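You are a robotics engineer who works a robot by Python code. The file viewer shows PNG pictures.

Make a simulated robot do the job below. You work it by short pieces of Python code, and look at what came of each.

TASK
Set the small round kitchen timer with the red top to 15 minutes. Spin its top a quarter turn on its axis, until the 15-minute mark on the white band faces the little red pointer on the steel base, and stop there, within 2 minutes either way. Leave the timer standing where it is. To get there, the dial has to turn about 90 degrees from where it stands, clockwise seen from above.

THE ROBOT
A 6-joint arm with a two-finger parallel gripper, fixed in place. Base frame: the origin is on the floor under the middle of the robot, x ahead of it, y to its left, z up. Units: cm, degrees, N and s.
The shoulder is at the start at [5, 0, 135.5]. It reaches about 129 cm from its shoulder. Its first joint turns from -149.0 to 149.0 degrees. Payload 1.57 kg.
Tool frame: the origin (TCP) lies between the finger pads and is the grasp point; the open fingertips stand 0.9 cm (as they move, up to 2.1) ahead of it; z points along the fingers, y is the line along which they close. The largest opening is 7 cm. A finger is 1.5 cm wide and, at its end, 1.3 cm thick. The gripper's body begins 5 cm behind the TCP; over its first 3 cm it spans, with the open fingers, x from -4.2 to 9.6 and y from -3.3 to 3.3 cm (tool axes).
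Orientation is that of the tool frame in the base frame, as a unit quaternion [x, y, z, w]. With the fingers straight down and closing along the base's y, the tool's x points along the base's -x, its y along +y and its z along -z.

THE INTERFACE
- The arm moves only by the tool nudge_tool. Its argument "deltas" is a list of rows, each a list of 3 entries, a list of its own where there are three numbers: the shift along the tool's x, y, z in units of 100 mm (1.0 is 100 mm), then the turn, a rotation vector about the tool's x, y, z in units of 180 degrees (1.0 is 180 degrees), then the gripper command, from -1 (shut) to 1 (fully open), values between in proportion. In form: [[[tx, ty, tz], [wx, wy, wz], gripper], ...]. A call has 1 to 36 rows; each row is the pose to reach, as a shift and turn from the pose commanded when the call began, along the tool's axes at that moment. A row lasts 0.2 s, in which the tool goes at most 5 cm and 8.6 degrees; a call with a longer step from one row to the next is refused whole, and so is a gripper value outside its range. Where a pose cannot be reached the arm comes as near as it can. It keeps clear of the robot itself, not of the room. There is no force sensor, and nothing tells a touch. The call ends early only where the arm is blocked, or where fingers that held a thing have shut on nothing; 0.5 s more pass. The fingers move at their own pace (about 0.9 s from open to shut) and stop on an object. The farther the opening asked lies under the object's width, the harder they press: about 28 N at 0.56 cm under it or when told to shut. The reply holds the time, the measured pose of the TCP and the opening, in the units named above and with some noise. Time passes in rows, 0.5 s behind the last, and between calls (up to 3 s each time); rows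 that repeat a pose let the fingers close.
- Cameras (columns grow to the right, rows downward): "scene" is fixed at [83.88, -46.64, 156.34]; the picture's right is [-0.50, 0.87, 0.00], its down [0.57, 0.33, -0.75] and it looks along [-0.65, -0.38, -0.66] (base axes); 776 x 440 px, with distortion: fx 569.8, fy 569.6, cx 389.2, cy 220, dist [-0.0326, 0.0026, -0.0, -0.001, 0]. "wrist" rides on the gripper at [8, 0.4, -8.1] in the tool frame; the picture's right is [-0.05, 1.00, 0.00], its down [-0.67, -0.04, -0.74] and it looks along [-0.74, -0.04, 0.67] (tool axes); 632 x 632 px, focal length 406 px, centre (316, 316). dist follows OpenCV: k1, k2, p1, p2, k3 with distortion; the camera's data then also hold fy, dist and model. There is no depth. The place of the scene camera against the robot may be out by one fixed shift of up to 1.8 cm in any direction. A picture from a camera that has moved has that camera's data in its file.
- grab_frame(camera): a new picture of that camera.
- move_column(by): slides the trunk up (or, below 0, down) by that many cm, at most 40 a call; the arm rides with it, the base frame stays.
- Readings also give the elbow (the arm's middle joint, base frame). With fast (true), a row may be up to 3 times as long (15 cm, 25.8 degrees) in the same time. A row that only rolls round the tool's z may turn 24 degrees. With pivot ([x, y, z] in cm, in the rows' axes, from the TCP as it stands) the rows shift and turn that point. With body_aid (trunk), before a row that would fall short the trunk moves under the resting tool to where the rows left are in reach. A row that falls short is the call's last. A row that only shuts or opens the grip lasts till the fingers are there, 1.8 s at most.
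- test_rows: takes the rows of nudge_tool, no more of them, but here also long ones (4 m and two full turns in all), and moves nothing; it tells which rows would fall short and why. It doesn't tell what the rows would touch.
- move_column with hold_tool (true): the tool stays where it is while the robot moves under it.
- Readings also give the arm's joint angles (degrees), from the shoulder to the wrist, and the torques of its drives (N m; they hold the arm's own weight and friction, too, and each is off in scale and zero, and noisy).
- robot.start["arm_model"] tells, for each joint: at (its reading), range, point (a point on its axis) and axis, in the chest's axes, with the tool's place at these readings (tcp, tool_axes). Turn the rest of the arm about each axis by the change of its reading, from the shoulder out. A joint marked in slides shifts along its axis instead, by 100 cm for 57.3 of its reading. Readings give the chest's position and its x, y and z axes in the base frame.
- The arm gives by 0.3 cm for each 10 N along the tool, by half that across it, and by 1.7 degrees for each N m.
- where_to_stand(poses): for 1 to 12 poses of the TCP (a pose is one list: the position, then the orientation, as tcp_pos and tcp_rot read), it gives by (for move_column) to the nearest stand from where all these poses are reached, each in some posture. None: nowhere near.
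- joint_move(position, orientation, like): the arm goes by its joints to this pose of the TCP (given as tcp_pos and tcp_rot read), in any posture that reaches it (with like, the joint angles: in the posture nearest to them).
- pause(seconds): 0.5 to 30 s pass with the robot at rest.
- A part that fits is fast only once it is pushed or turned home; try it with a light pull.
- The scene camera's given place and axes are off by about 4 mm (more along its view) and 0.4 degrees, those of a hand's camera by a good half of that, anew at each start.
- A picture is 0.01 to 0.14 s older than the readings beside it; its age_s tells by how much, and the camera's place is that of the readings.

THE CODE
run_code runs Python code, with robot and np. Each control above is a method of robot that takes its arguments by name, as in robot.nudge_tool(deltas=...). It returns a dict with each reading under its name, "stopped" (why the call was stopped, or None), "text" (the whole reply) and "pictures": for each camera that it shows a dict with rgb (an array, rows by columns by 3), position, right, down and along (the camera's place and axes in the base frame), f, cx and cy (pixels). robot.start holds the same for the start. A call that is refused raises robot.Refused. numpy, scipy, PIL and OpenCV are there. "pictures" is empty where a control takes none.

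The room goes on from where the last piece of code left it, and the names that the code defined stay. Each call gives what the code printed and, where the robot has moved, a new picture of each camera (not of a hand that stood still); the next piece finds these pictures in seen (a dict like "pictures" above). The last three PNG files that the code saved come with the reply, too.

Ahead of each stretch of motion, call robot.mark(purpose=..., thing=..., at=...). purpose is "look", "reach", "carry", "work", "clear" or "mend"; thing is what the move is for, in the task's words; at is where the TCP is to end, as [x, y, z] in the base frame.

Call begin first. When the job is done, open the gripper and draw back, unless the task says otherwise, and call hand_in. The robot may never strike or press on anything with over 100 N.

Request:
begin()

```text
The code runs in /workdir/runs/start0.
time: 0.0
tcp_pos: [46.31, -49.04, 116.99]
tcp_rot: [0.0, 1.0, 0.0, -0.001]
width: 6.96
joint angles: [49.9, 0.0, 4.6, 4.6, 0.0, -90.0, -49.9]
joint torques: [-0.12, 0.01, -0.24, -0.26, -0.03, -0.01, -0.01]
elbow: [40.08, -41.44, 135.62]
trunk travel left (down, up): [-85.0, 12.0]
chest position: [-0.12, -0.05, 135.5]
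chest axes: [[1.0, 0.0, 0.0], [0.0, 1.0, 0.0], [0.0, 0.0, 1.0]]
at 0 s; pictures: scene, wrist
```

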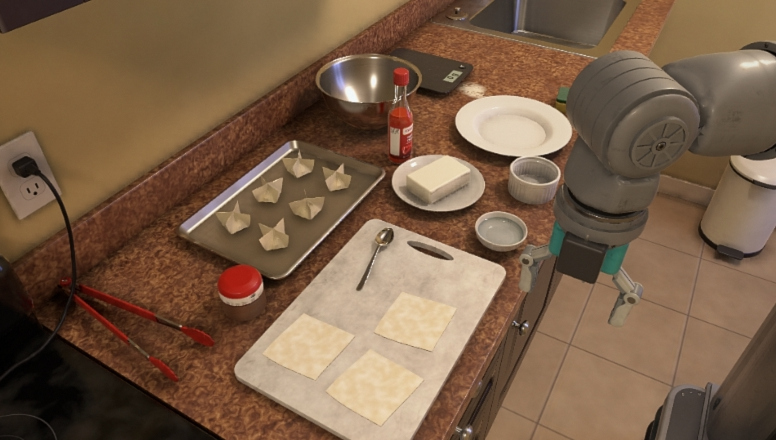

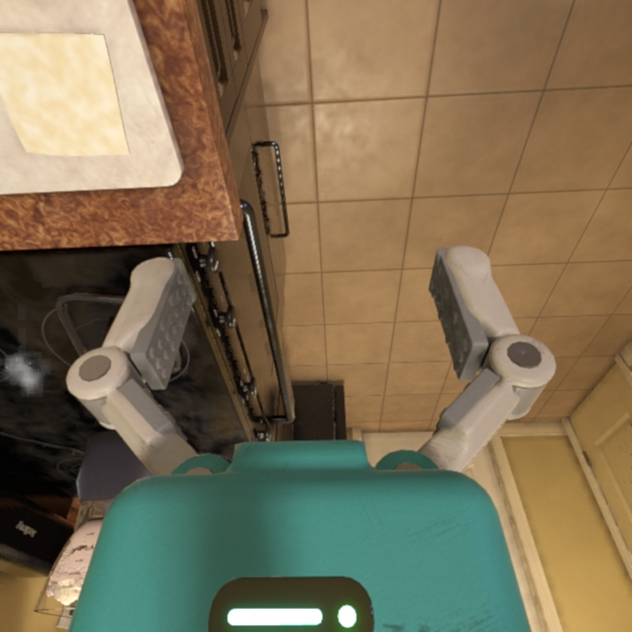

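```python
import numpy as np, cv2
from PIL import Image
s=robot.start
for k,v in s.items():
    if k!='pictures': print(k, v)
for c,p in s['pictures'].items():
    print(c,{k:v for k,v in p.items() if k!='rgb'})
im=s['pictures']['scene']['rgb']
Image.fromarray(im[245:345,190:290]).resize((900,900),Image.BICUBIC).save('a.png')
Image.fromarray(im).resize((1552,880),Image.BICUBIC).save('b.png')
```

```text
stopped None
text time: 0.0
tcp_pos: [46.31, -49.04, 116.99]
tcp_rot: [0.0, 1.0, 0.0, -0.001]
width: 6.96
joint angles: [49.9, 0.0, 4.6, 4.6, 0.0, -90.0, -49.9]
joint torques: [-0.12, 0.01, -0.24, -0.26, -0.03, -0.01, -0.01]
elbow: [40.08, -41.44, 135.62]
trunk travel left (down, up): [-85.0, 12.0]
chest position: [-0.12, -0.05, 135.5]
chest axes: [[1.0, 0.0, 0.0], [0.0, 1.0, 0.0], [0.0, 0.0, 1.0]]
time 0.0
tcp_pos [46.31, -49.04, 116.99]
tcp_rot [0.0, 1.0, 0.0, -0.001]
width 6.96
joint angles [49.9, 0.0, 4.6, 4.6, 0.0, -90.0, -49.9]
joint torques [-0.12, 0.01, -0.24, -0.26, -0.03, -0.01, -0.01]
elbow [40.08, -41.44, 135.62]
trunk travel left (down, up) [-85.0, 12.0]
chest position [-0.12, -0.05, 135.5]
chest axes [[1.0, 0.0, 0.0], [0.0, 1.0, 0.0], [0.0, 0.0, 1.0]]
arm_model {'at': [49.9, 0.0, 4.63, 4.63, 0.0, -90.0, -49.9], 'range': [[-147.0, 147.0], [0.0, 0.0], [0.0, 18.0], [0.0, 18.0], [-164.0, 164.0], [-115.0, 115.0], [-172.0, 172.0]], 'point': [[5.0, 0.0, -10.98], [5.0, 0.0, 0.02], [33.39, -33.72, 0.02], [39.88, -41.43, 0.02], [39.88, -41.43, 0.02], [46.32, -49.08, 0.02], [46.32, -49.08, -6.48]], 'axis': [[0.0, 0.0, -1.0], [0.0, 0.0, 0.0], [0.6441, -0.7649, 0.0001], [0.6441, -0.7649, 0.0001], [0.6441, -0.7649, 0.0001], [-0.7649, -0.6441, 0.0], [0.0, -0.0001, -1.0]], 'slides': [False, False, True, True, False, False, False], 'tcp': [46.32, -49.08, -18.59], 'tool_axes':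 [[-1.0, 0.0, 0.0], [0.0, 1.0, -0.0001], [0.0, -0.0001, -1.0]]}
scene {'position': array([ 83.88, -46.64, 156.34]), 'right': array([-0.4997,  0.8662,  0.    ]), 'down': array([ 0.5687,  0.3281, -0.7543]), 'along': array([-0.6534, -0.3769, -0.6565]), 'f': 569.8, 'cx': 389.2, 'cy': 220.0, 'fy': 569.6, 'dist': array([-0.0326,  0.0026, -0.    , -0.001 ,  0.    ]), 'model': 'radial', 'age_s': 0.014}
wrist {'position': array([ 38.34, -48.65, 124.88]), 'right': array([ 5.320e-02,  9.986e-01, -2.000e-04]), 'down': array([ 0.6651, -0.0353,  0.7459]), 'along': array([ 0.7448, -0.0397, -0.6661]), 'f': 405.5, 'cx': 316.0, 'cy': 316.0, 'age_s': 0.027}
at 0 s; pictures: a.png, b.png
```

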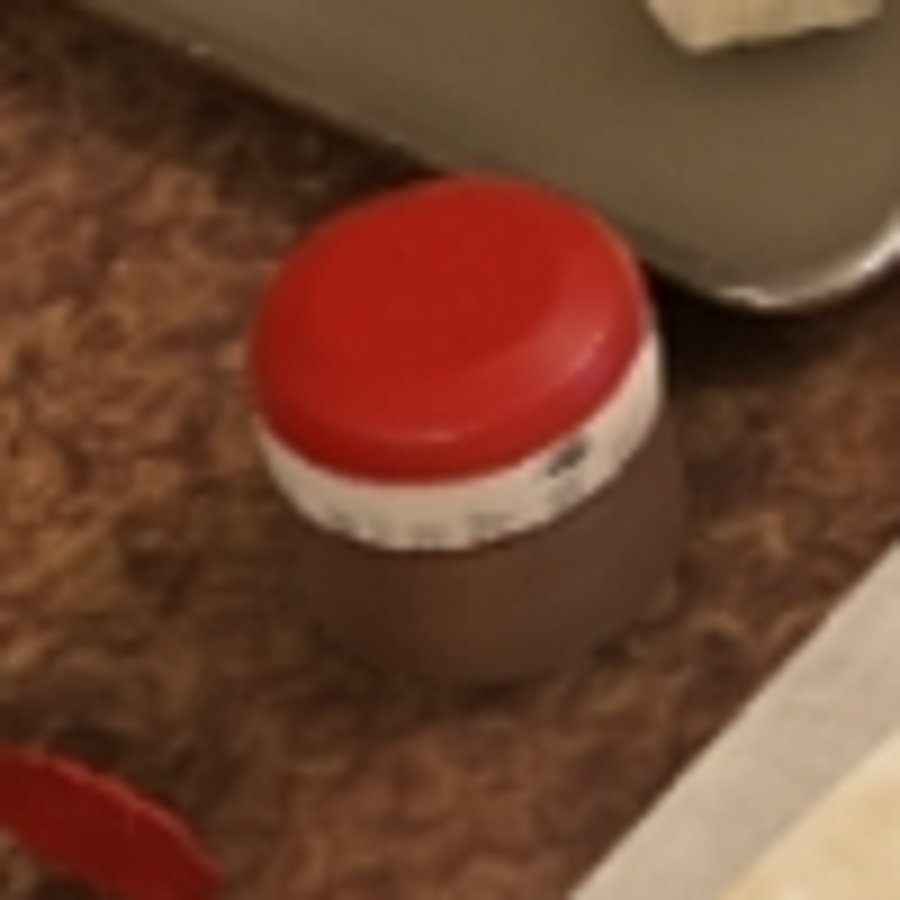

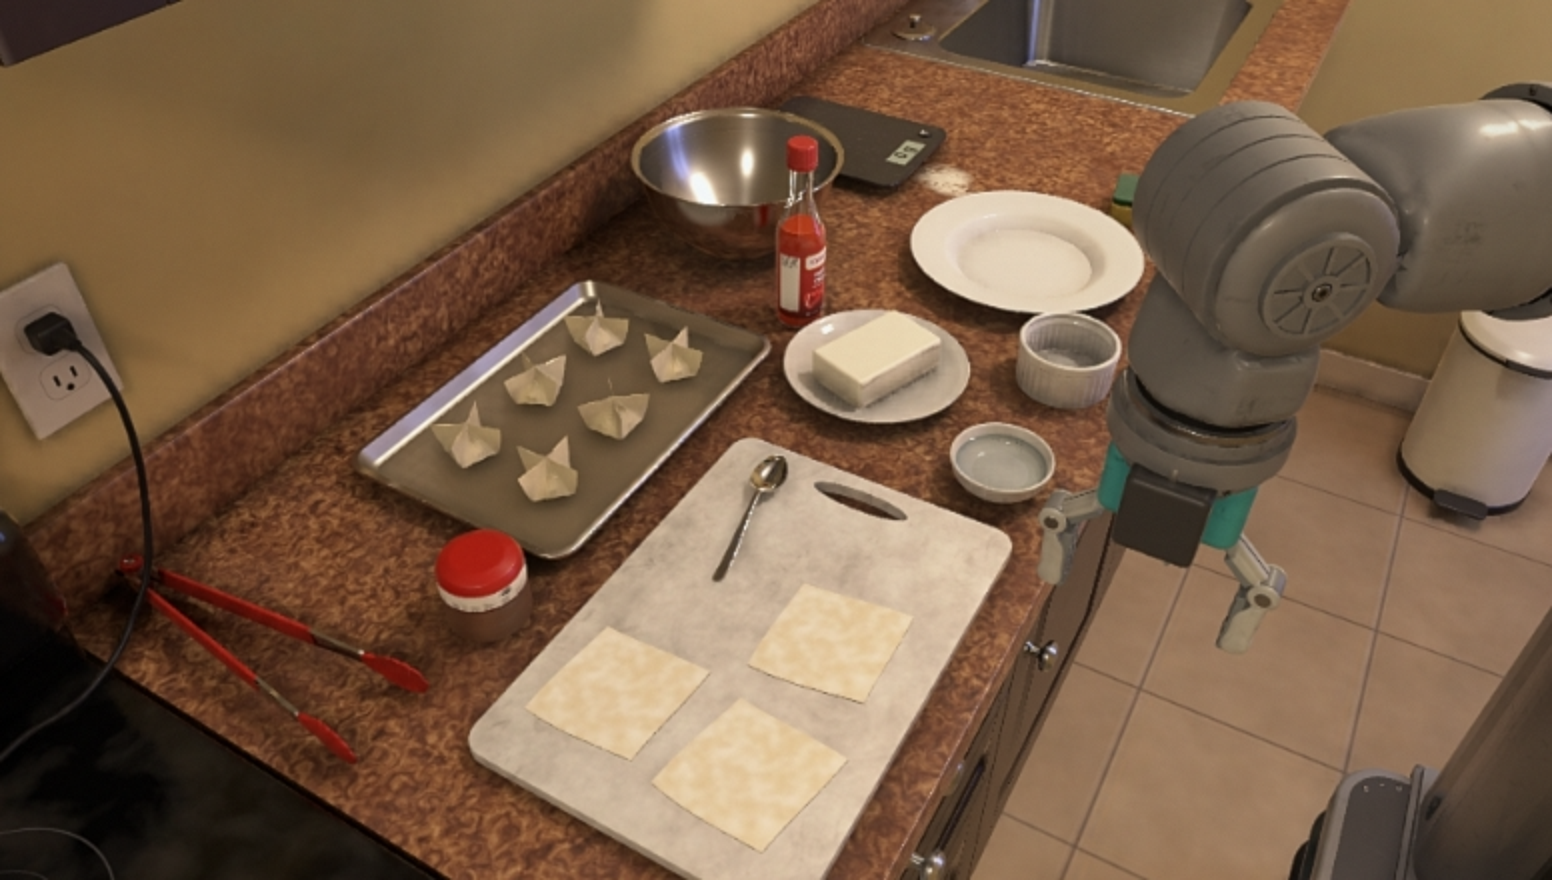

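```python
from scipy.spatial.transform import Rotation as R
def ray(p,u,v):
    if 'dist' in p:
        K=np.array([[p['f'],0,p['cx']],[0,p.get('fy',p['f']),p['cy']],[0,0,1]])
        x,y=cv2.undistortPoints(np.array([[[u,v]]],float),K,np.array(p['dist'],float))[0,0]
    else:
        x,y=(u-p['cx'])/p['f'],(v-p['cy'])/p['f']
    d=np.array(p['along'])+x*np.array(p['right'])+y*np.array(p['down'])
    return np.array(p['position'],float),d/np.linalg.norm(d)
def proj(p,X):
    X=np.atleast_2d(X)-np.array(p['position'])
    c=np.stack([X@p['right'],X@p['down'],X@p['along']],1)
    K=np.array([[p['f'],0,p['cx']],[0,p.get('fy',p['f']),p['cy']],[0,0,1]])
    return cv2.projectPoints(c,np.zeros(3),np.zeros(3),K,np.array(p.get('dist',np.zeros(5)),float))[0][:,0]
def tri(rays):
    A=np.zeros((3,3));b=np.zeros(3)
    for o,d in rays:
        M=np.eye(3)-np.outer(d,d);A+=M;b+=M@o
    X=np.linalg.solve(A,b)
    return X,[np.linalg.norm(np.cross(X-o,d)) for o,d in rays]
def atz(p,u,v,z):
    o,d=ray(p,u,v);return o+d*(z-o[2])/d[2]
S0=s['pictures']['scene'];W0=s['pictures']['wrist']
for a,b in [((761,851),(128,154)),((848,762),(104,34)),((653,781),(24,153))]:
    print(tri([ray(S0,a[0]/2-.25,a[1]/2-.25),ray(W0,*b)]))
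for z in (88,90,91,92):
    print(z,atz(S0,243.5,305,z),atz(S0,240,279,z+6),atz(S0,218,286,z+5),atz(S0,262,280,z+5))
print(proj(S0,[s['tcp_pos']]))
```

```text
(array([ 53.65568918, -65.23325366,  92.3820941 ]), [np.float64(0.10313116562785009), np.float64(0.10313116562785732)])
(array([ 45.35325092, -63.59768064,  92.16332707]), [np.float64(0.1042056211553861), np.float64(0.1042056211553811)])
(array([ 53.02406494, -73.62806919,  92.57540568]), [np.float64(0.06014517386342078), np.float64(0.060145173863431226)])
88 [ 44.76725111 -95.47544358  88.        ] [ 44.5736462  -95.00353974  94.        ] [ 46.69884989 -97.68218194  93.        ] [ 42.42847071 -92.75431897  93.        ]
90 [ 45.91190282 -94.04625296  90.        ] [ 45.83467776 -93.45193436  96.        ] [ 47.87286789 -96.07049321  95.        ] [ 43.7373286 -91.2982306  95.       ]
91 [ 46.48422867 -93.33165764  91.        ] [ 46.46519354 -92.67613167  97.        ] [ 48.45987689 -95.26464885  96.        ] [ 44.39175754 -90.57018641  96.        ]
92 [ 47.05655453 -92.61706233  92.        ] [ 47.09570932 -91.90032898  98.        ] [ 49.04688589 -94.45880449  97.        ] [ 45.04618649 -89.84214222  97.        ]
[[573.72697653 303.21226987]]
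at 0 s; pictures: none, as the robot has not moved
```

```python
def aty(p,u,v,y):
    o,d=ray(p,u,v);return o+d*(y-o[1])/d[1]
print('backsplash foot',atz(S0,100,262,91),atz(S0,200,190,91),atz(S0,425,22,91))
print('front edge',atz(S0,500,345,91),atz(S0,450,430,91))
for y in (-122,-120,-90):
    print(y,aty(S0,2,32,y),aty(S0,87,0,y))
fr=[robot.grab_frame(camera='scene') for i in range(12)]
print(fr[0].keys())
avg=np.mean([f['pictures']['scene']['rgb'].astype(float) for f in fr],0)
print([f.get('time') for f in fr])
crop=avg[255:330,205:280]
g=(np.clip(crop/200,0,1)**0.75*255).astype(np.uint8)
Image.fromarray(g).resize((900,900),Image.LANCZOS).save('a.png')
```

```text
backsplash foot [  51.25765978 -119.56427239   91.        ] [  29.09101663 -118.96980938   91.        ] [ -62.93966236 -119.2049304    91.        ]
front edge [ 34.17606258 -57.41262409  91.        ] [ 49.2315054  -57.97021287  91.        ]
-122 [  49.21538617 -122.          128.33947871] [  36.68160524 -122.          128.27074254]
-120 [  50.13536    -120.          129.08259233] [  37.93421657 -120.          129.01568037]
-90 [ 63.93496742 -90.         140.22929667] [ 56.72338646 -90.         140.18974783]
dict_keys(['stopped', 'text', 'taken', 'pictures'])
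[None, None, None, None, None, None, None, None, None, None, None, None]
at 0 s; pictures: a.png
```

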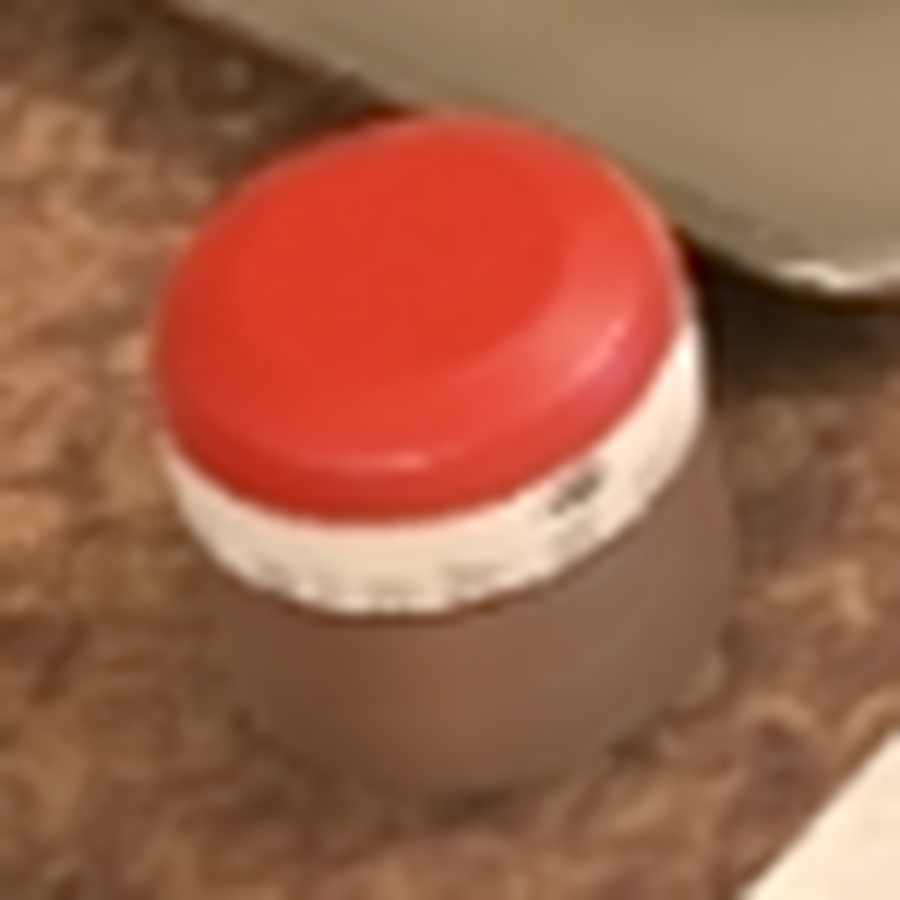

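```python
from scipy.optimize import least_squares
def c2p(pts): return (np.array(pts,float)+.5)/12-.5+[205,255]
up=c2p([(165,430),(215,487),(290,518),(380,526),(470,513),(560,470),(640,400),(685,325)])
lo=c2p([(185,520),(240,577),(310,605),(400,616),(480,603),(560,570),(640,512),(698,435)])
bo=c2p([(250,720),(330,772),(430,795),(540,780),(640,720),(715,640)])
def circ(P):
    r=least_squares(lambda q:np.linalg.norm(P[:,:2]-q[:2],axis=1)-q[2],[*P[:,:2].mean(0)-[1,1],3]);return r.x.round(2),np.abs(r.fun).max().round(2)
for nm,pp,zs in (('bo',bo,[91]),('lo',lo,[94,94.5,95]),('up',up,[95.5,96,96.5])):
    for z in zs: print(nm,z,circ(np.array([atz(S0,*q,z) for q in pp])))
for z in (97,97.5,98): print(z,atz(S0,*c2p([(400,258)])[0],z))
print('num',atz(S0,*c2p([(577,492)])[0],95.6))
cmd={'p':np.array(s['tcp_pos'],float),'R':R.from_quat([0,1,0,0])}
def Raz(az): return R.from_euler('z',az-180,degrees=True)*R.from_quat([0,1,0,0])
def rows(way):
    out=[]
    for p,Rr,g in way:
        t=cmd['R'].inv().apply(np.array(p)-cmd['p'])/10
        w=(cmd['R'].inv()*Rr).as_rotvec()/np.pi
        out.append([t.tolist(),w.tolist(),float(g)])
    return out
def show(r):
    print({k:r[k] for k in r if k not in('pictures','text','chest axes')})
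def go(way,**kw):
    r=robot.nudge_tool(deltas=rows(way),**kw)
    cmd['p']=np.array(way[-1][0],float);cmd['R']=way[-1][1]
    show(r);return r
def ease(n): 
    t=np.arange(1,n+1)/n;return t*t*(3-2*t)
P0=cmd['p'].copy();P2=np.array([46.4,-92.8,103.5]);P1=np.array([46.4,-88,108])
way=[((1-t)**2*P0+2*t*(1-t)*P1+t*t*P2,Raz(180+30*t),1) for t in ease(22)]
print(robot.test_rows(deltas=rows(way))['text'])
print(robot.test_rows(deltas=rows([(P2,Raz(210),1),([46.4,-92.8,96],Raz(210),1),([46.4,-92.8,96],Raz(120),1)]))['text'])
print(robot.where_to_stand(poses=[[*P2,*Raz(210).as_quat()],[46.4,-92.8,96,*Raz(210).as_quat()],[46.4,-92.8,96,*Raz(120).as_quat()]])['text'])
```

```text
bo 91 (array([ 46.3 , -93.3 ,   3.12]), np.float64(0.06))
lo 94 (array([ 45.99, -93.58,   3.25]), np.float64(0.04))
lo 94.5 (array([ 46.29, -93.2 ,   3.22]), np.float64(0.04))
lo 95 (array([ 46.59, -92.82,   3.2 ]), np.float64(0.04))
up 95.5 (array([ 45.97, -93.58,   3.2 ]), np.float64(0.05))
up 96 (array([ 46.28, -93.19,   3.17]), np.float64(0.05))
up 96.5 (array([ 46.59, -92.81,   3.14]), np.float64(0.05))
97 [ 46.17593168 -93.3250491   97.        ]
97.5 [ 46.49362689 -92.93167997  97.5       ]
98 [ 46.81132211 -92.53831083  98.        ]
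num [ 47.1294437  -90.08499519  95.6       ]
would fall short: row 2, 3, 4, 5, 6, 7, 8, 9, 10, 11, 12, 13, 14, 15, 16, 17, 18, 19, 20, 21, 22 (row 2: the arm can't take that pose from this posture; short by 0.8 cm and 0.0 degrees; no clear posture reaches the last pose from here; with body_aid the robot looks for a place from which the rows are in reach)
would fall short: row 1, 2, 3 (row 1: the arm can't take that pose from this posture; short by 45.4 cm and 30.0 degrees; no clear posture reaches the last pose from here; with body_aid the robot looks for a place from which the rows are in reach)
by: None
at 0 s; pictures: scene, wrist
```

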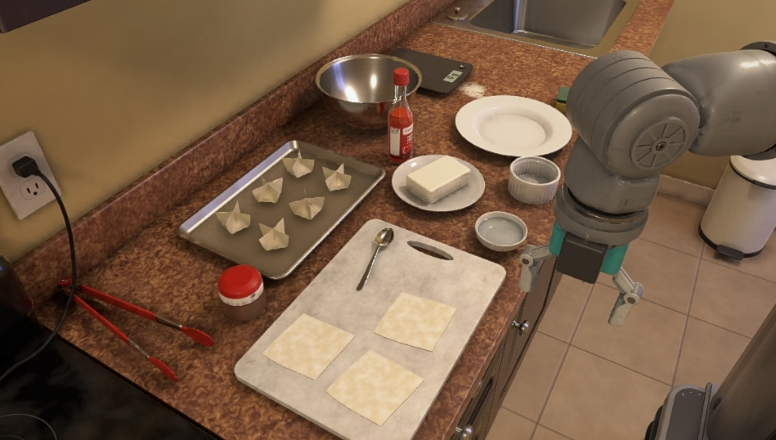

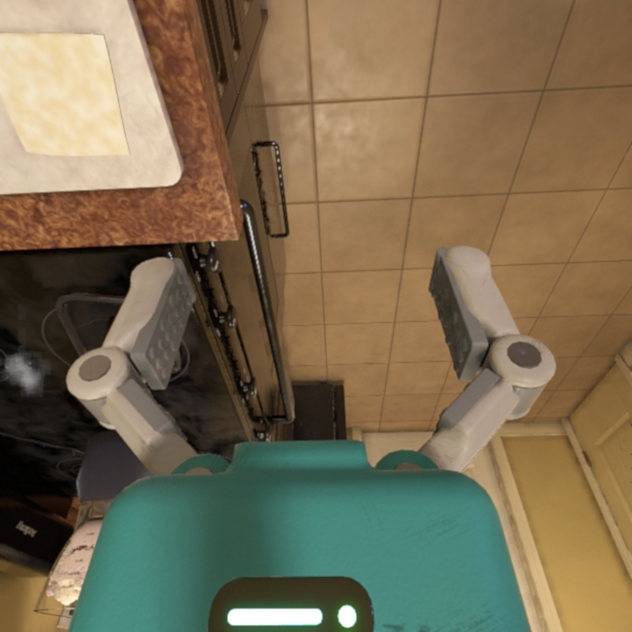

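```python
def T(way,nm=''): print(nm,robot.test_rows(deltas=rows(way))['text'])
T([([46.4,-92.8,116.99],Raz(210),1)],'level')
T([([46.4,-70,116.99],Raz(180),1)],'level short')
for dz in (-.1,-.3,-.5,-1,-2,-4,-8,1,4):
    T([(P0+[0,0,dz],Raz(180),1)],f'dz {dz}')
for z in (103.5,96):
    print(z,robot.where_to_stand(poses=[[46.4,-92.8,z,*Raz(210).as_quat()],[46.4,-92.8,z,*Raz(120).as_quat()]])['text'])
```

```text
level every row is in reach
level short every row is in reach
dz -0.1 every row is in reach
dz -0.3 every row is in reach
dz -0.5 would fall short: row 1 (row 1: the arm can't take that pose from this posture; short by 0.5 cm and 0.0 degrees; no clear posture reaches the last pose from here; with body_aid the robot looks for a place from which the rows are in reach)
dz -1 would fall short: row 1 (row 1: the arm can't take that pose from this posture; short by 1.0 cm and 0.0 degrees; no clear posture reaches the last pose from here; with body_aid the robot looks for a place from which the rows are in reach)
dz -2 would fall short: row 1 (row 1: the arm can't take that pose from this posture; short by 2.0 cm and 0.0 degrees; no clear posture reaches the last pose from here; with body_aid the robot looks for a place from which the rows are in reach)
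dz -4 would fall short: row 1 (row 1: the arm can't take that pose from this posture; short by 3.9 cm and 0.0 degrees; no clear posture reaches the last pose from here; with body_aid the robot looks for a place from which the rows are in reach)
dz -8 would fall short: row 1 (row 1: the arm can't take that pose from this posture; short by 7.9 cm and 0.0 degrees; no clear posture reaches the last pose from here; with body_aid the robot looks for a place from which the rows are in reach)
dz 1 would fall short: row 1 (row 1: the arm can't take that pose from this posture; short by 1.0 cm and 0.0 degrees; no clear posture reaches the last pose from here; with body_aid the robot looks for a place from which the rows are in reach)
dz 4 would fall short: row 1 (row 1: the arm can't take that pose from this posture; short by 4.1 cm and 0.0 degrees; no clear posture reaches the last pose from here; with body_aid the robot looks for a place from which the rows are in reach)
103.5 by: None
96 by: None
at 0 s; pictures: scene, wrist
```

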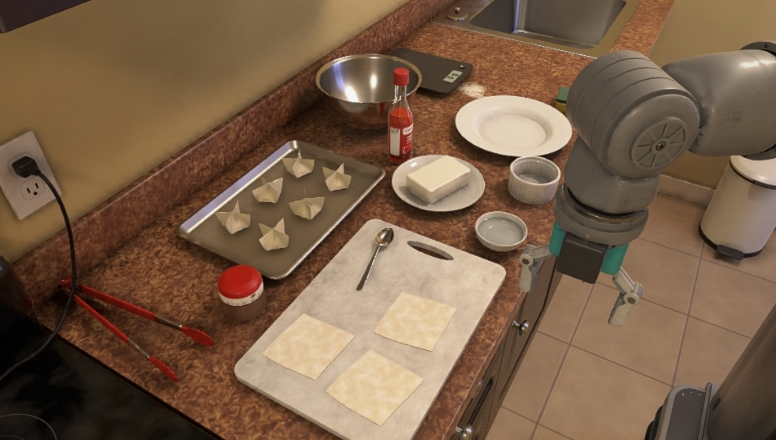

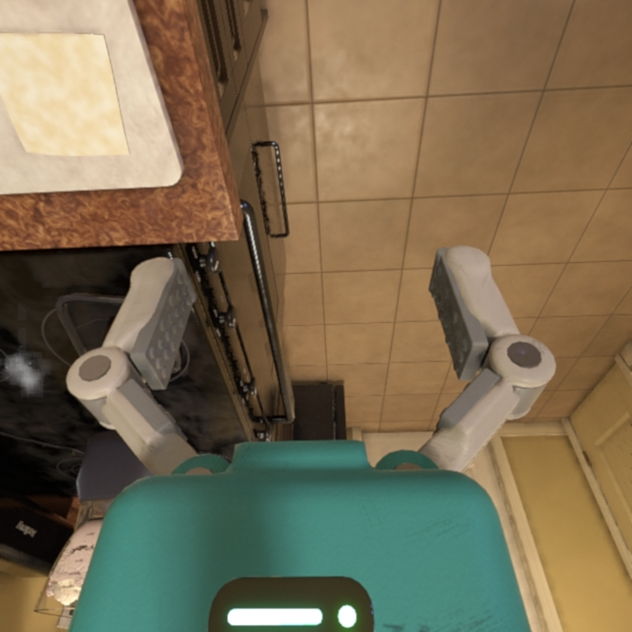

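```python
robot.mark(purpose='reach',thing='kitchen timer with the red top',at=[46.3,-93.1,103.0])
r=robot.move_column(by=-14);show(r)
cmd['p']=cmd['p']+[0,0,-14]
P0=cmd['p'].copy();P2=np.array([46.3,-93.1,P0[2]])
way=[(P0+(P2-P0)*t,Raz(180+30*t),1) for t in ease(18)]
t=robot.test_rows(deltas=rows(way))['text'];print(t)
if 'every row' in t: r=go(way)
```

```text
{'stopped': None, 'time': 2.1, 'tcp_pos': [46.42, -49.07, 102.94], 'tcp_rot': [0.0, 1.0, 0.0, -0.001], 'width': 6.96, 'joint angles': [49.9, 0.0, 4.6, 4.6, 0.0, -90.0, -49.9], 'joint torques': [-0.08, 0.02, -0.18, -0.23, -0.03, -0.01, -0.01], 'elbow': [39.95, -41.27, 121.55], 'trunk travel left (down, up)': [-71.0, 26.0], 'chest position': [0.04, 0.08, 121.59]}
every row is in reach
{'stopped': None, 'time': 6.3, 'tcp_pos': [46.5, -93.14, 102.88], 'tcp_rot': [-0.258, 0.966, 0.002, 0.001], 'width': 6.96, 'joint angles': [66.0, 0.0, 15.5, 15.5, 0.1, -90.2, -95.9], 'joint torques': [-0.15, 0.04, -0.31, -0.36, -0.06, 0.03, 0.02], 'elbow': [42.43, -84.15, 121.36], "joints allow a turn about the tool's z of": [260.0, -70.0], 'trunk travel left (down, up)': [-71.0, 26.0], 'chest position': [0.04, 0.07, 121.59]}
at 6 s; pictures: scene, wrist
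```

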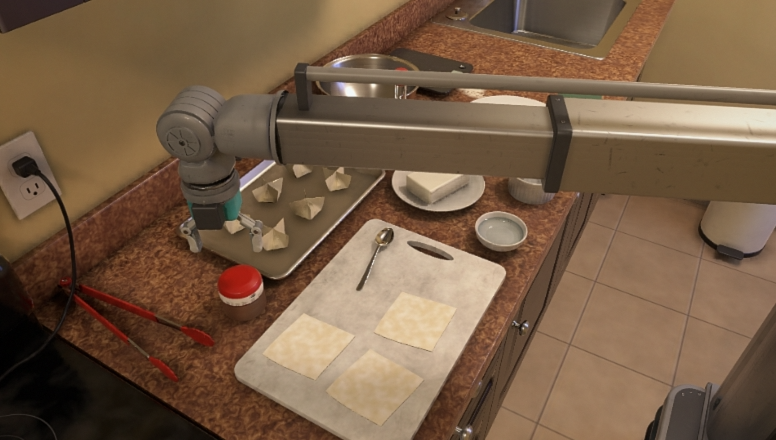

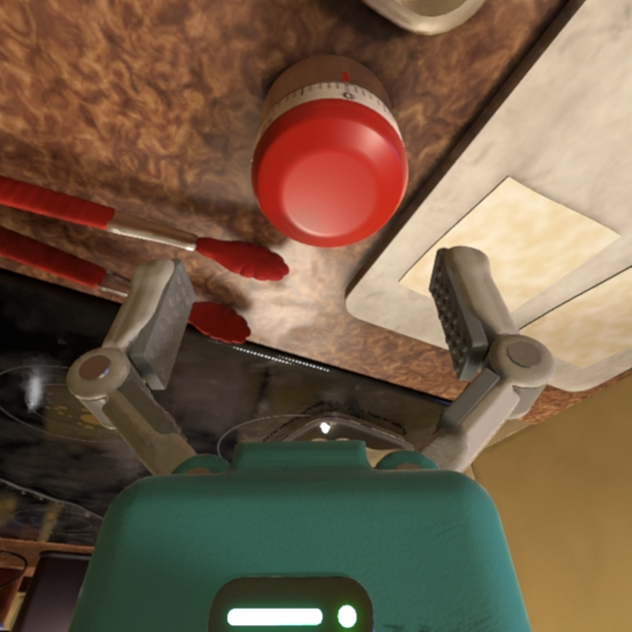

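```python
def grab(cam,n=8):
    fr=[robot.grab_frame(camera=cam)['pictures'][cam] for i in range(n)]
    p=dict(fr[0]);p['rgb']=np.mean([f['rgb'].astype(float) for f in fr],0)
    for k in('position','right','down','along'): p[k]=np.mean([f[k] for f in fr],0)
    return p
def zoom(p,x0,y0,x1,y1,k,name,pts=None,gam=1):
    c=p['rgb'][y0:y1,x0:x1]
    c=(np.clip(c/255,0,1)**gam*255).astype(np.uint8)
    im=np.array(Image.fromarray(c).resize(((x1-x0)*k,(y1-y0)*k),Image.BICUBIC))
    if pts is not None:
        for q in pts:
            cv2.circle(im,(int(round((q[0]-x0+.5)*k-.5)),int(round((q[1]-y0+.5)*k-.5))),2,(0,255,255),-1)
    Image.fromarray(im).save(name)
W1=grab('wrist');S1=grab('scene')
print({k:v for k,v in W1.items() if k!='rgb'})
zoom(W1,230,45,430,255,5,'a.png')
zoom(S1,170,190,290,330,7,'b.png')
zoom(W1,100,220,560,420,3,'c.png')
```

```text
{'position': array([ 39.13, -96.77, 110.96]), 'right': array([-0.4519,  0.892 ,  0.0028]), 'down': array([0.596 , 0.2996, 0.745 ]), 'along': array([ 0.6637,  0.3383, -0.6671]), 'f': 405.5, 'cx': 316.0, 'cy': 316.0, 'age_s': 0.033}
at 6 s; pictures: a.png, b.png, c.png
```

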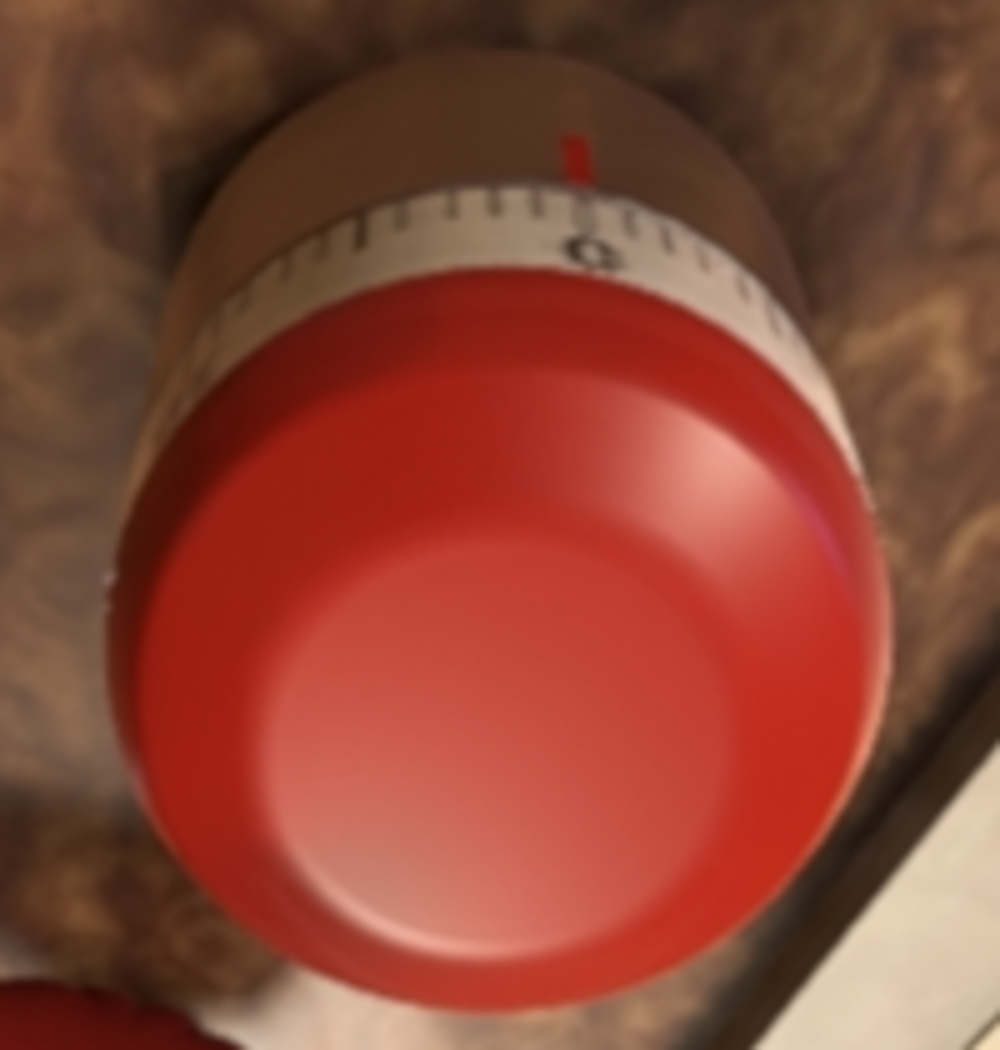

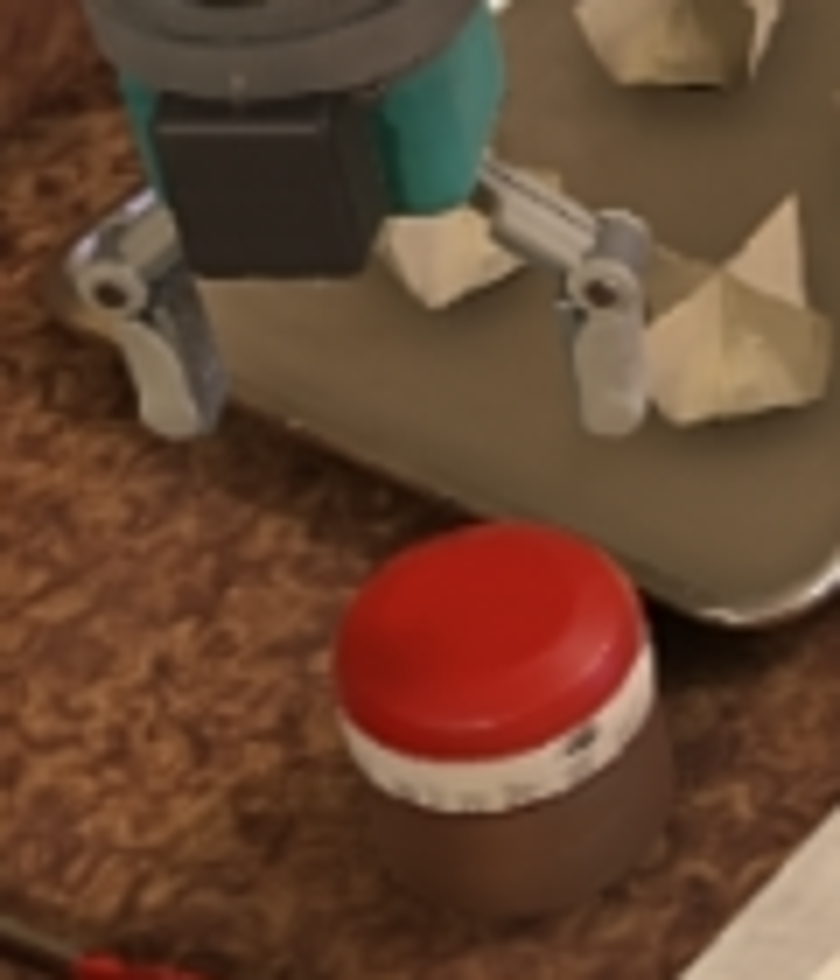

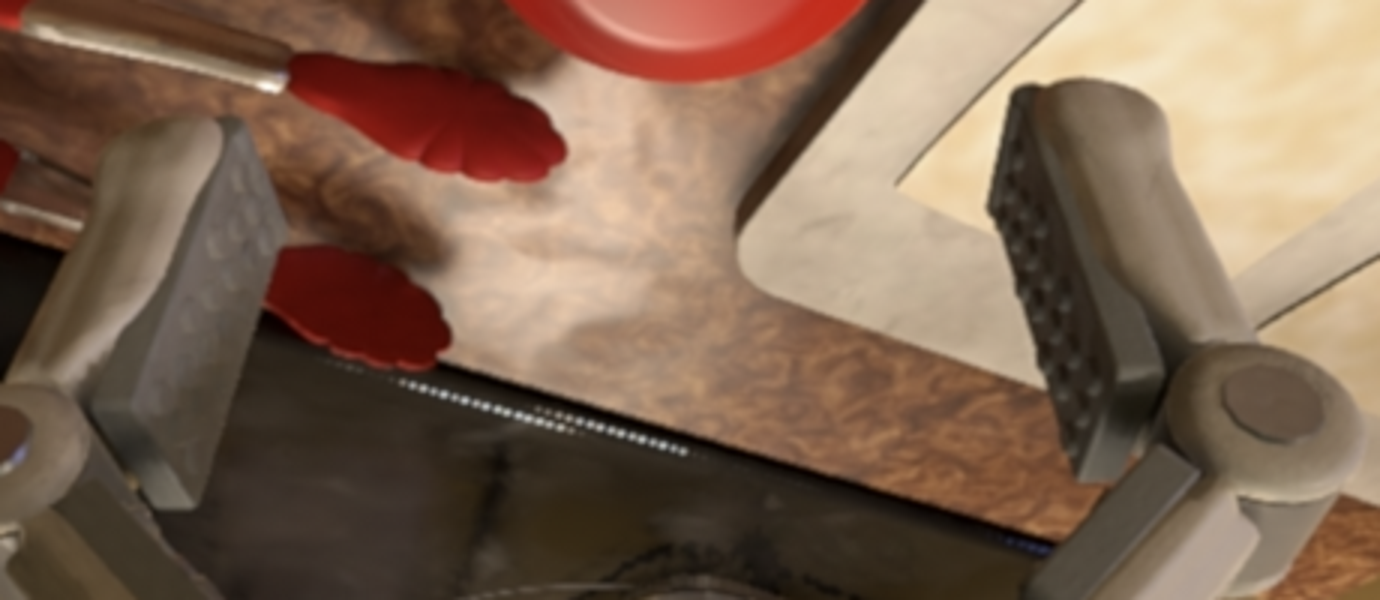

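```python
def z2p(pts,x0,y0,k): return (np.array(pts,float)+.5)/k-.5+[x0,y0]
wup=z2p([(150,472),(200,392),(280,325),(380,281),(500,266),(620,283),(720,330),(800,402),(855,480)],230,45,5)
wlo=z2p([(215,305),(280,250),(360,207),(440,187),(520,182),(620,194),(700,230),(770,288),(812,350)],230,45,5)
wbo=z2p([(190,235),(250,150),(330,88),(410,56),(490,46),(590,63),(680,115),(750,185),(795,265)],230,45,5)
wtop=z2p([(258,750),(330,600),(500,525),(660,580),(738,740),(670,890),(490,962),(330,905)],230,45,5)
for nm,pp,zs in (('bo',wbo,[90.5,91,91.5]),('lo',wlo,[94,94.5,95]),('up',wup,[95.5,96,96.5]),('top',wtop,[97,97.5,98])):
    for z in zs: print(nm,z,circ(np.array([atz(W1,*q,z) for q in pp])))
# finger pads in tool frame
Rt=R.from_quat(r['tcp_rot']);pt=np.array(r['tcp_pos'])
for nm,q,y in (('L near tip',(240,118),-3.48),('L far tip',(290,232),-3.48),('L near top',(128,412),-3.48),('L far top',(196,506),-3.48),('R near tip',(1012,90),3.48),('R far tip',(988,205),3.48),('R near top',(1116,385),3.48),('R far top',(1078,482),3.48)):
    o,d=ray(W1,*z2p([q],100,220,3)[0]);o=Rt.inv().apply(o-pt);d=Rt.inv().apply(d)
    print(nm,(o+d*(y-o[1])/d[1]).round(2))
for a,b in [((608,627),(509,177)),((527,706),(399,281)),((709,674),(619,235))]:
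    print(tri([ray(S0,a[0]/2-.25,a[1]/2-.25),ray(W1,*b)]))
print('top',tri([ray(S0,*c2p([(400,258)])[0]),ray(W1,*z2p([(498,750)],230,45,5)[0])]))
print('tips scene',proj(S1,[pt+Rt.apply([0,-4.1,.9]),pt+Rt.apply([0,4.1,.9])]),z2p([(185,420),(612,418)],170,190,7))
def res(q):
    cx,cy,rad,rb,zb,zl,zu=q[:7];sh=q[7:10]
    Sx=dict(S0);Sx['position']=S0['position']+sh
    out=[]
    for pp,ww,z,rr in((bo,wbo,zb,rb),(lo,wlo,zl,rad),(up,wup,zu,rad)):
        out+=[(np.linalg.norm(atz(Sx,*u,z)[:2]-[cx,cy])-rr)/.06 for u in pp]
        out+=[(np.linalg.norm(atz(W1,*u,z)[:2]-[cx,cy])-rr)/.03 for u in ww]
    return np.r_[out,sh/.4]
f=least_squares(res,[46.3,-93.2,3.15,3.15,91,94.5,96,0,0,0]);print(f.x.round(2),np.abs(f.fun).max())
```

```text
bo 90.5 (array([-70963.13, -30682.58,  77316.09]), np.float64(1.01))
bo 91 (array([-52935.05, -22915.96,  57686.06]), np.float64(0.98))
bo 91.5 (array([-47895.32, -20743.53,  52197.88]), np.float64(0.96))
lo 94 (array([-28207.32, -11952.74,  30639.64]), np.float64(0.62))
lo 94.5 (array([-43380.24, -18321.75,  47094.92]), np.float64(0.6))
lo 95 (array([-19555.86,  -8320.85,  21256.42]), np.float64(0.59))
up 95.5 (array([-28823.61, -14028.51,  32055.43]), np.float64(0.87))
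up 96 (array([-37127.66, -18037.64,  41276.43]), np.float64(0.84))
up 96.5 (array([-26780.36, -13042.54,  29786.33]), np.float64(0.82))
top 97 (array([ 46.62, -92.36,   1.88]), np.float64(0.04))
top 97.5 (array([ 46.35, -92.52,   1.81]), np.float64(0.04))
top 98 (array([ 46.08, -92.67,   1.74]), np.float64(0.03))
L near tip [ 1.31 -3.48  0.32]
L far tip [-0.25 -3.48  0.43]
L near top [ 1.43 -3.48 -3.02]
L far top [ 0.05 -3.48 -2.92]
R near tip [0.98 3.48 0.67]
R far tip [-0.46  3.48  0.65]
R near top [ 1.18  3.48 -2.86]
R far top [-0.09  3.48 -2.84]
(array([ 44.10069543, -83.64666603,  92.54123351]), [np.float64(0.11200255249343774), np.float64(0.11200255249345481)])
(array([ 52.37228764, -84.31090905,  92.45872102]), [np.float64(0.11098679698853775), np.float64(0.11098679698853188)])
(array([ 43.90942332, -75.22417441,  92.35877561]), [np.float64(0.0646920260086495), np.float64(0.06469202600863952)])
top (array([ 46.38851917, -92.72737765,  97.53481231]), [np.float64(0.2140147168303768), np.float64(0.2140147168303697)])
tips scene [[201.13158118 252.89510408]
 [260.90095308 252.86084696]] [[196.         249.57142857]
 [257.         249.28571429]]
[ 46.46 -92.46   3.13   3.11  91.29  94.53  96.14  -0.16   0.37  -0.36] 1.6719548533082516
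at 6 s; pictures: none, as the robot has not moved
```

```python
C=f.x[:2].copy();RAD=f.x[2];ZB,ZL,ZU=f.x[4:7]
def oncyl(p,u,v,C,rad):
    o,d=ray(p,u,v);oo=o[:2]-C;dd=d[:2]
    a=dd@dd;b=2*oo@dd;c=oo@oo-rad**2;t=(-b-np.sqrt(b*b-4*a*c))/(2*a);X=o+t*d
    return round(np.degrees(np.arctan2(X[1]-C[1],X[0]-C[0]))%360,1),round(X[2],2)
for nm,q in (('pointer',(577,160)),('0',(593,252)),('0tick',(586,212)),('5tick',(361,230))):
    print(nm,oncyl(W1,*z2p([q],230,45,5)[0],C,RAD))
P0=cmd['p'].copy();P2=P0+cmd['R'].apply([-0.476,0.69,0])
robot.mark(purpose='reach',thing='red top of the kitchen timer',at=[P2[0],P2[1],96.2])
way=[(P0+(P2-P0)*t,Raz(210+48*t),1) for t in ease(9)]
t=robot.test_rows(deltas=rows(way))['text'];print(t,P2)
if 'every row' in t: r=go(way)
W2=grab('wrist');S2=grab('scene')
zoom(W2,210,45,410,255,5,'a.png')
zoom(S2,170,190,290,330,7,'b.png')
print({k:v for k,v in W2.items() if k!='rgb'})
```

```text
pointer (np.float64(195.6), np.float64(93.9))
0 (np.float64(195.2), np.float64(95.72))
0tick (np.float64(195.4), np.float64(94.97))
5tick (np.float64(225.7), np.float64(95.01))
every row is in reach [ 46.36722809 -92.26444247 102.99      ]
{'stopped': None, 'time': 8.4, 'tcp_pos': [46.54, -92.45, 102.99], 'tcp_rot': [-0.63, 0.777, 0.0, 0.002], 'width': 6.96, 'joint angles': [65.8, 0.0, 15.2, 15.2, 0.1, -89.9, -143.9], 'joint torques': [-0.7, 0.03, -0.25, -0.27, -0.02, -0.03, -0.01], 'elbow': [42.29, -83.17, 121.58], "joints allow a turn about the tool's z of": [310.0, -20.0], 'trunk travel left (down, up)': [-71.0, 26.0], 'chest position': [0.04, 0.07, 121.59]}
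{'position': array([  44.35, -100.05,  110.96]), 'right': array([-0.9659,  0.2589, -0.0016]), 'down': array([0.1716, 0.6452, 0.7444]), 'along': array([ 0.1937,  0.7188, -0.6677]), 'f': 405.5, 'cx': 316.0, 'cy': 316.0, 'age_s': 0.015}
at 8 s; pictures: scene, wrist, a.png, b.png
```

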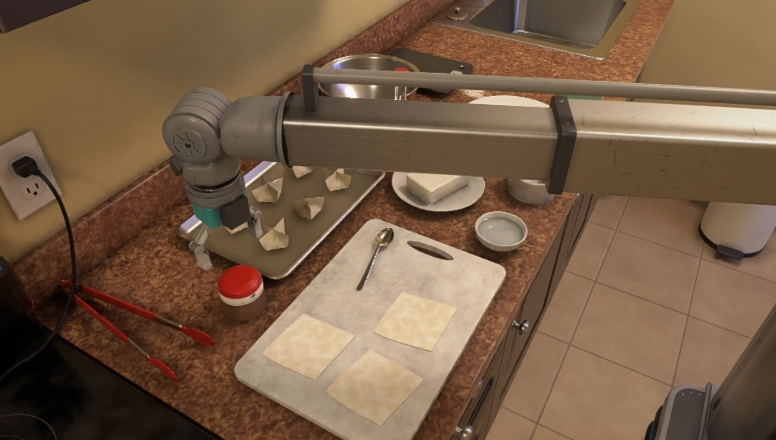

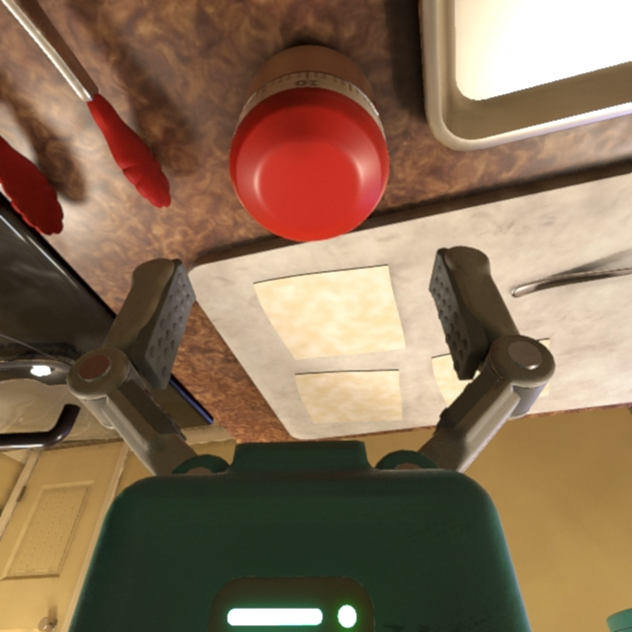

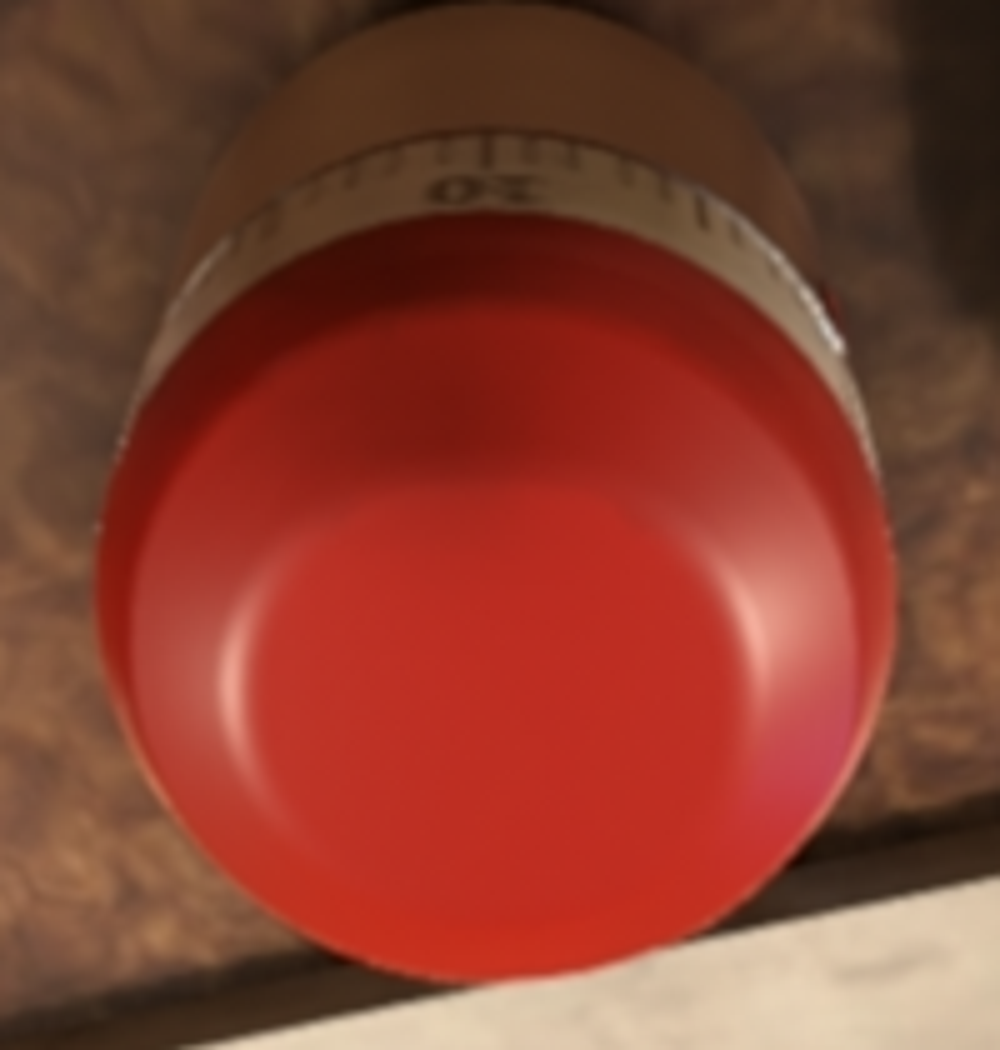

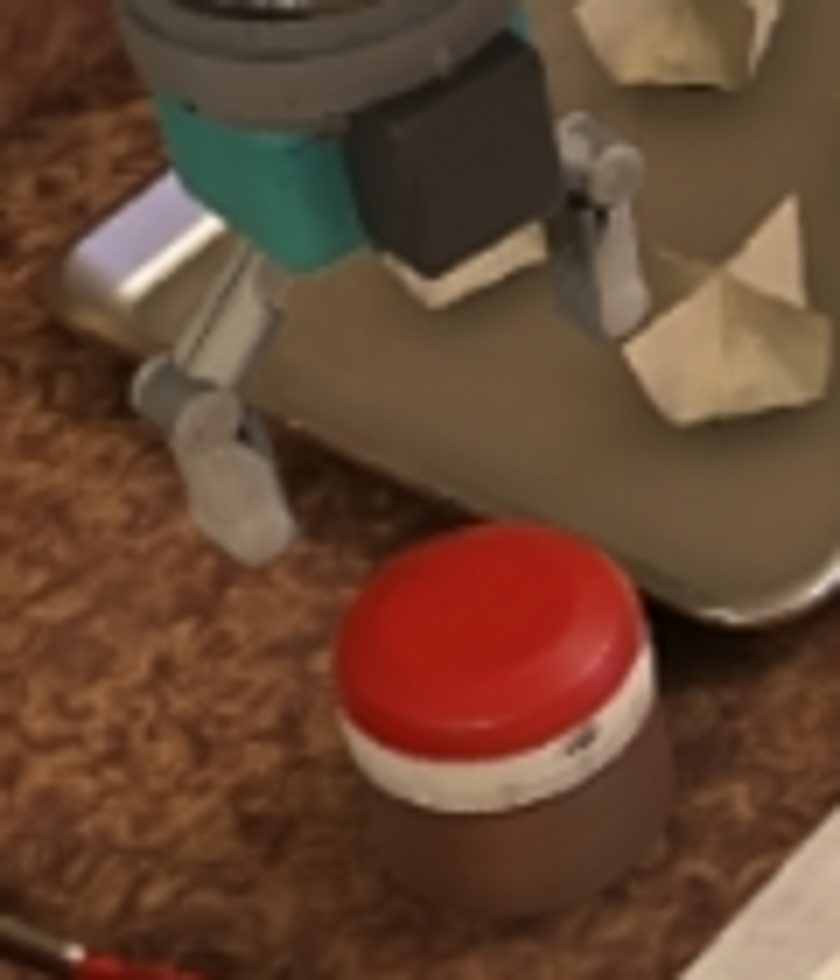

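```python
wup2=z2p([(140,412),(190,340),(270,272),(370,227),(490,209),(610,226),(710,268),(800,348),(860,435)],210,45,5)
wlo2=z2p([(200,265),(270,200),(350,156),(420,135),(500,128),(600,139),(690,176),(770,236),(820,305)],210,45,5)
wbo2=z2p([(200,205),(260,105),(330,44),(410,10),(490,1),(590,18),(670,60),(750,135),(800,225)],210,45,5)
def circ(P):
    r=least_squares(lambda q:np.linalg.norm(P[:,:2]-q[:2],axis=1)-q[2],[46.4,-92.4,3]);return r.x.round(2),np.abs(r.fun).max().round(2)
for W,sets in((W1,(wbo,wlo,wup)),(W2,(wbo2,wlo2,wup2))):
    for pp,z in zip(sets,(ZB,ZL,ZU)): print(z.round(2),circ(np.array([atz(W,*q,z) for q in pp])))
def res(q):
    cx,cy,rad,rb,zb,zl,zu=q[:7];sh=q[7:10];wb=q[10:13]
    Sx=dict(S0);Sx['position']=S0['position']+sh
    Wa=dict(W1);Wa['position']=W1['position']+Raz(210).apply(wb)
    Wb=dict(W2);Wb['position']=W2['position']+Raz(258).apply(wb)
    out=[]
    for pp,ww,w2,z,rr,sg in((bo,wbo,wbo2,zb,rb,2),(lo,wlo,wlo2,zl,rad,1),(up,wup,wup2,zu,rad,1)):
        out+=[(np.linalg.norm(atz(Sx,*u,z)[:2]-[cx,cy])-rr)/.06/sg for u in pp]
        out+=[(np.linalg.norm(atz(Wa,*u,z)[:2]-[cx,cy])-rr)/.03/sg for u in ww]
        out+=[(np.linalg.norm(atz(Wb,*u,z)[:2]-[cx,cy])-rr)/.03/sg for u in w2]
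    return np.r_[out,sh/.4,(wb-[0,.15,0])/[.2,.15,.2]]
f2=least_squares(res,[46.3,-93.2,3.15,3.15,91,94.5,96,0,0,0,0,0,0]);print(f2.x.round(2),np.abs(f2.fun).max())
for W,az in((W0,180),(W1,210),(W2,258)): print('tcp from cam',W['position']-Raz(az).apply([8,.4,-8.1]))
def unwrap(p,C,rad,a0,a1,z0,z1,name=None,k=8,gam=.7):
    az=np.radians(np.arange(a0,a1,1/k));dz=rad*np.pi/180/k
    zs=np.arange(z1,z0,-dz)
    A,Z=np.meshgrid(az,zs)
    X=np.stack([C[0]+rad*np.cos(A),C[1]+rad*np.sin(A),Z],-1).reshape(-1,3)
    uv=proj(p,X).reshape(*A.shape,2).astype(np.float32)
    im=cv2.remap(p['rgb'].astype(np.float32),uv[...,0],uv[...,1],cv2.INTER_CUBIC)
    im=(np.clip(im/255,0,1)**gam*255).astype(np.uint8)
    for a in range(int(np.ceil(a0/15))*15,int(a1),15):
        x=int((a-a0)*k);cv2.line(im,(x,0),(x,15),(255,255,255),1);cv2.putText(im,str(a),(x+2,28),0,.5,(255,255,255),1)
    if name: Image.fromarray(im).save(name)
    return im
unwrap(W2,C,RAD,190,320,93,97,'a.png');unwrap(W1,C,RAD,145,275,93,97,'b.png');
```

```text
91.29 (array([ 46.49, -92.45,   3.14]), np.float64(0.03))
94.53 (array([ 46.42, -92.44,   3.13]), np.float64(0.02))
96.14 (array([ 46.39, -92.51,   3.05]), np.float64(0.03))
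91.29 (array([ 46.78, -92.38,   3.01]), np.float64(0.02))
94.53 (array([ 46.73, -92.27,   3.15]), np.float64(0.02))
96.14 (array([ 46.73, -92.33,   3.09]), np.float64(0.01))
[ 46.41 -92.05   3.12   3.07  91.36  94.63  96.25  -0.29   0.65  -0.42
  -0.18   0.38  -0.1 ] 1.6920904596537205
tcp from cam [ 46.34 -49.05 116.78]
tcp from cam [ 46.25820323 -93.11641016 102.86      ]
tcp from cam [ 46.40455257 -92.30798387 102.86      ]
at 8 s; pictures: a.png, b.png
```

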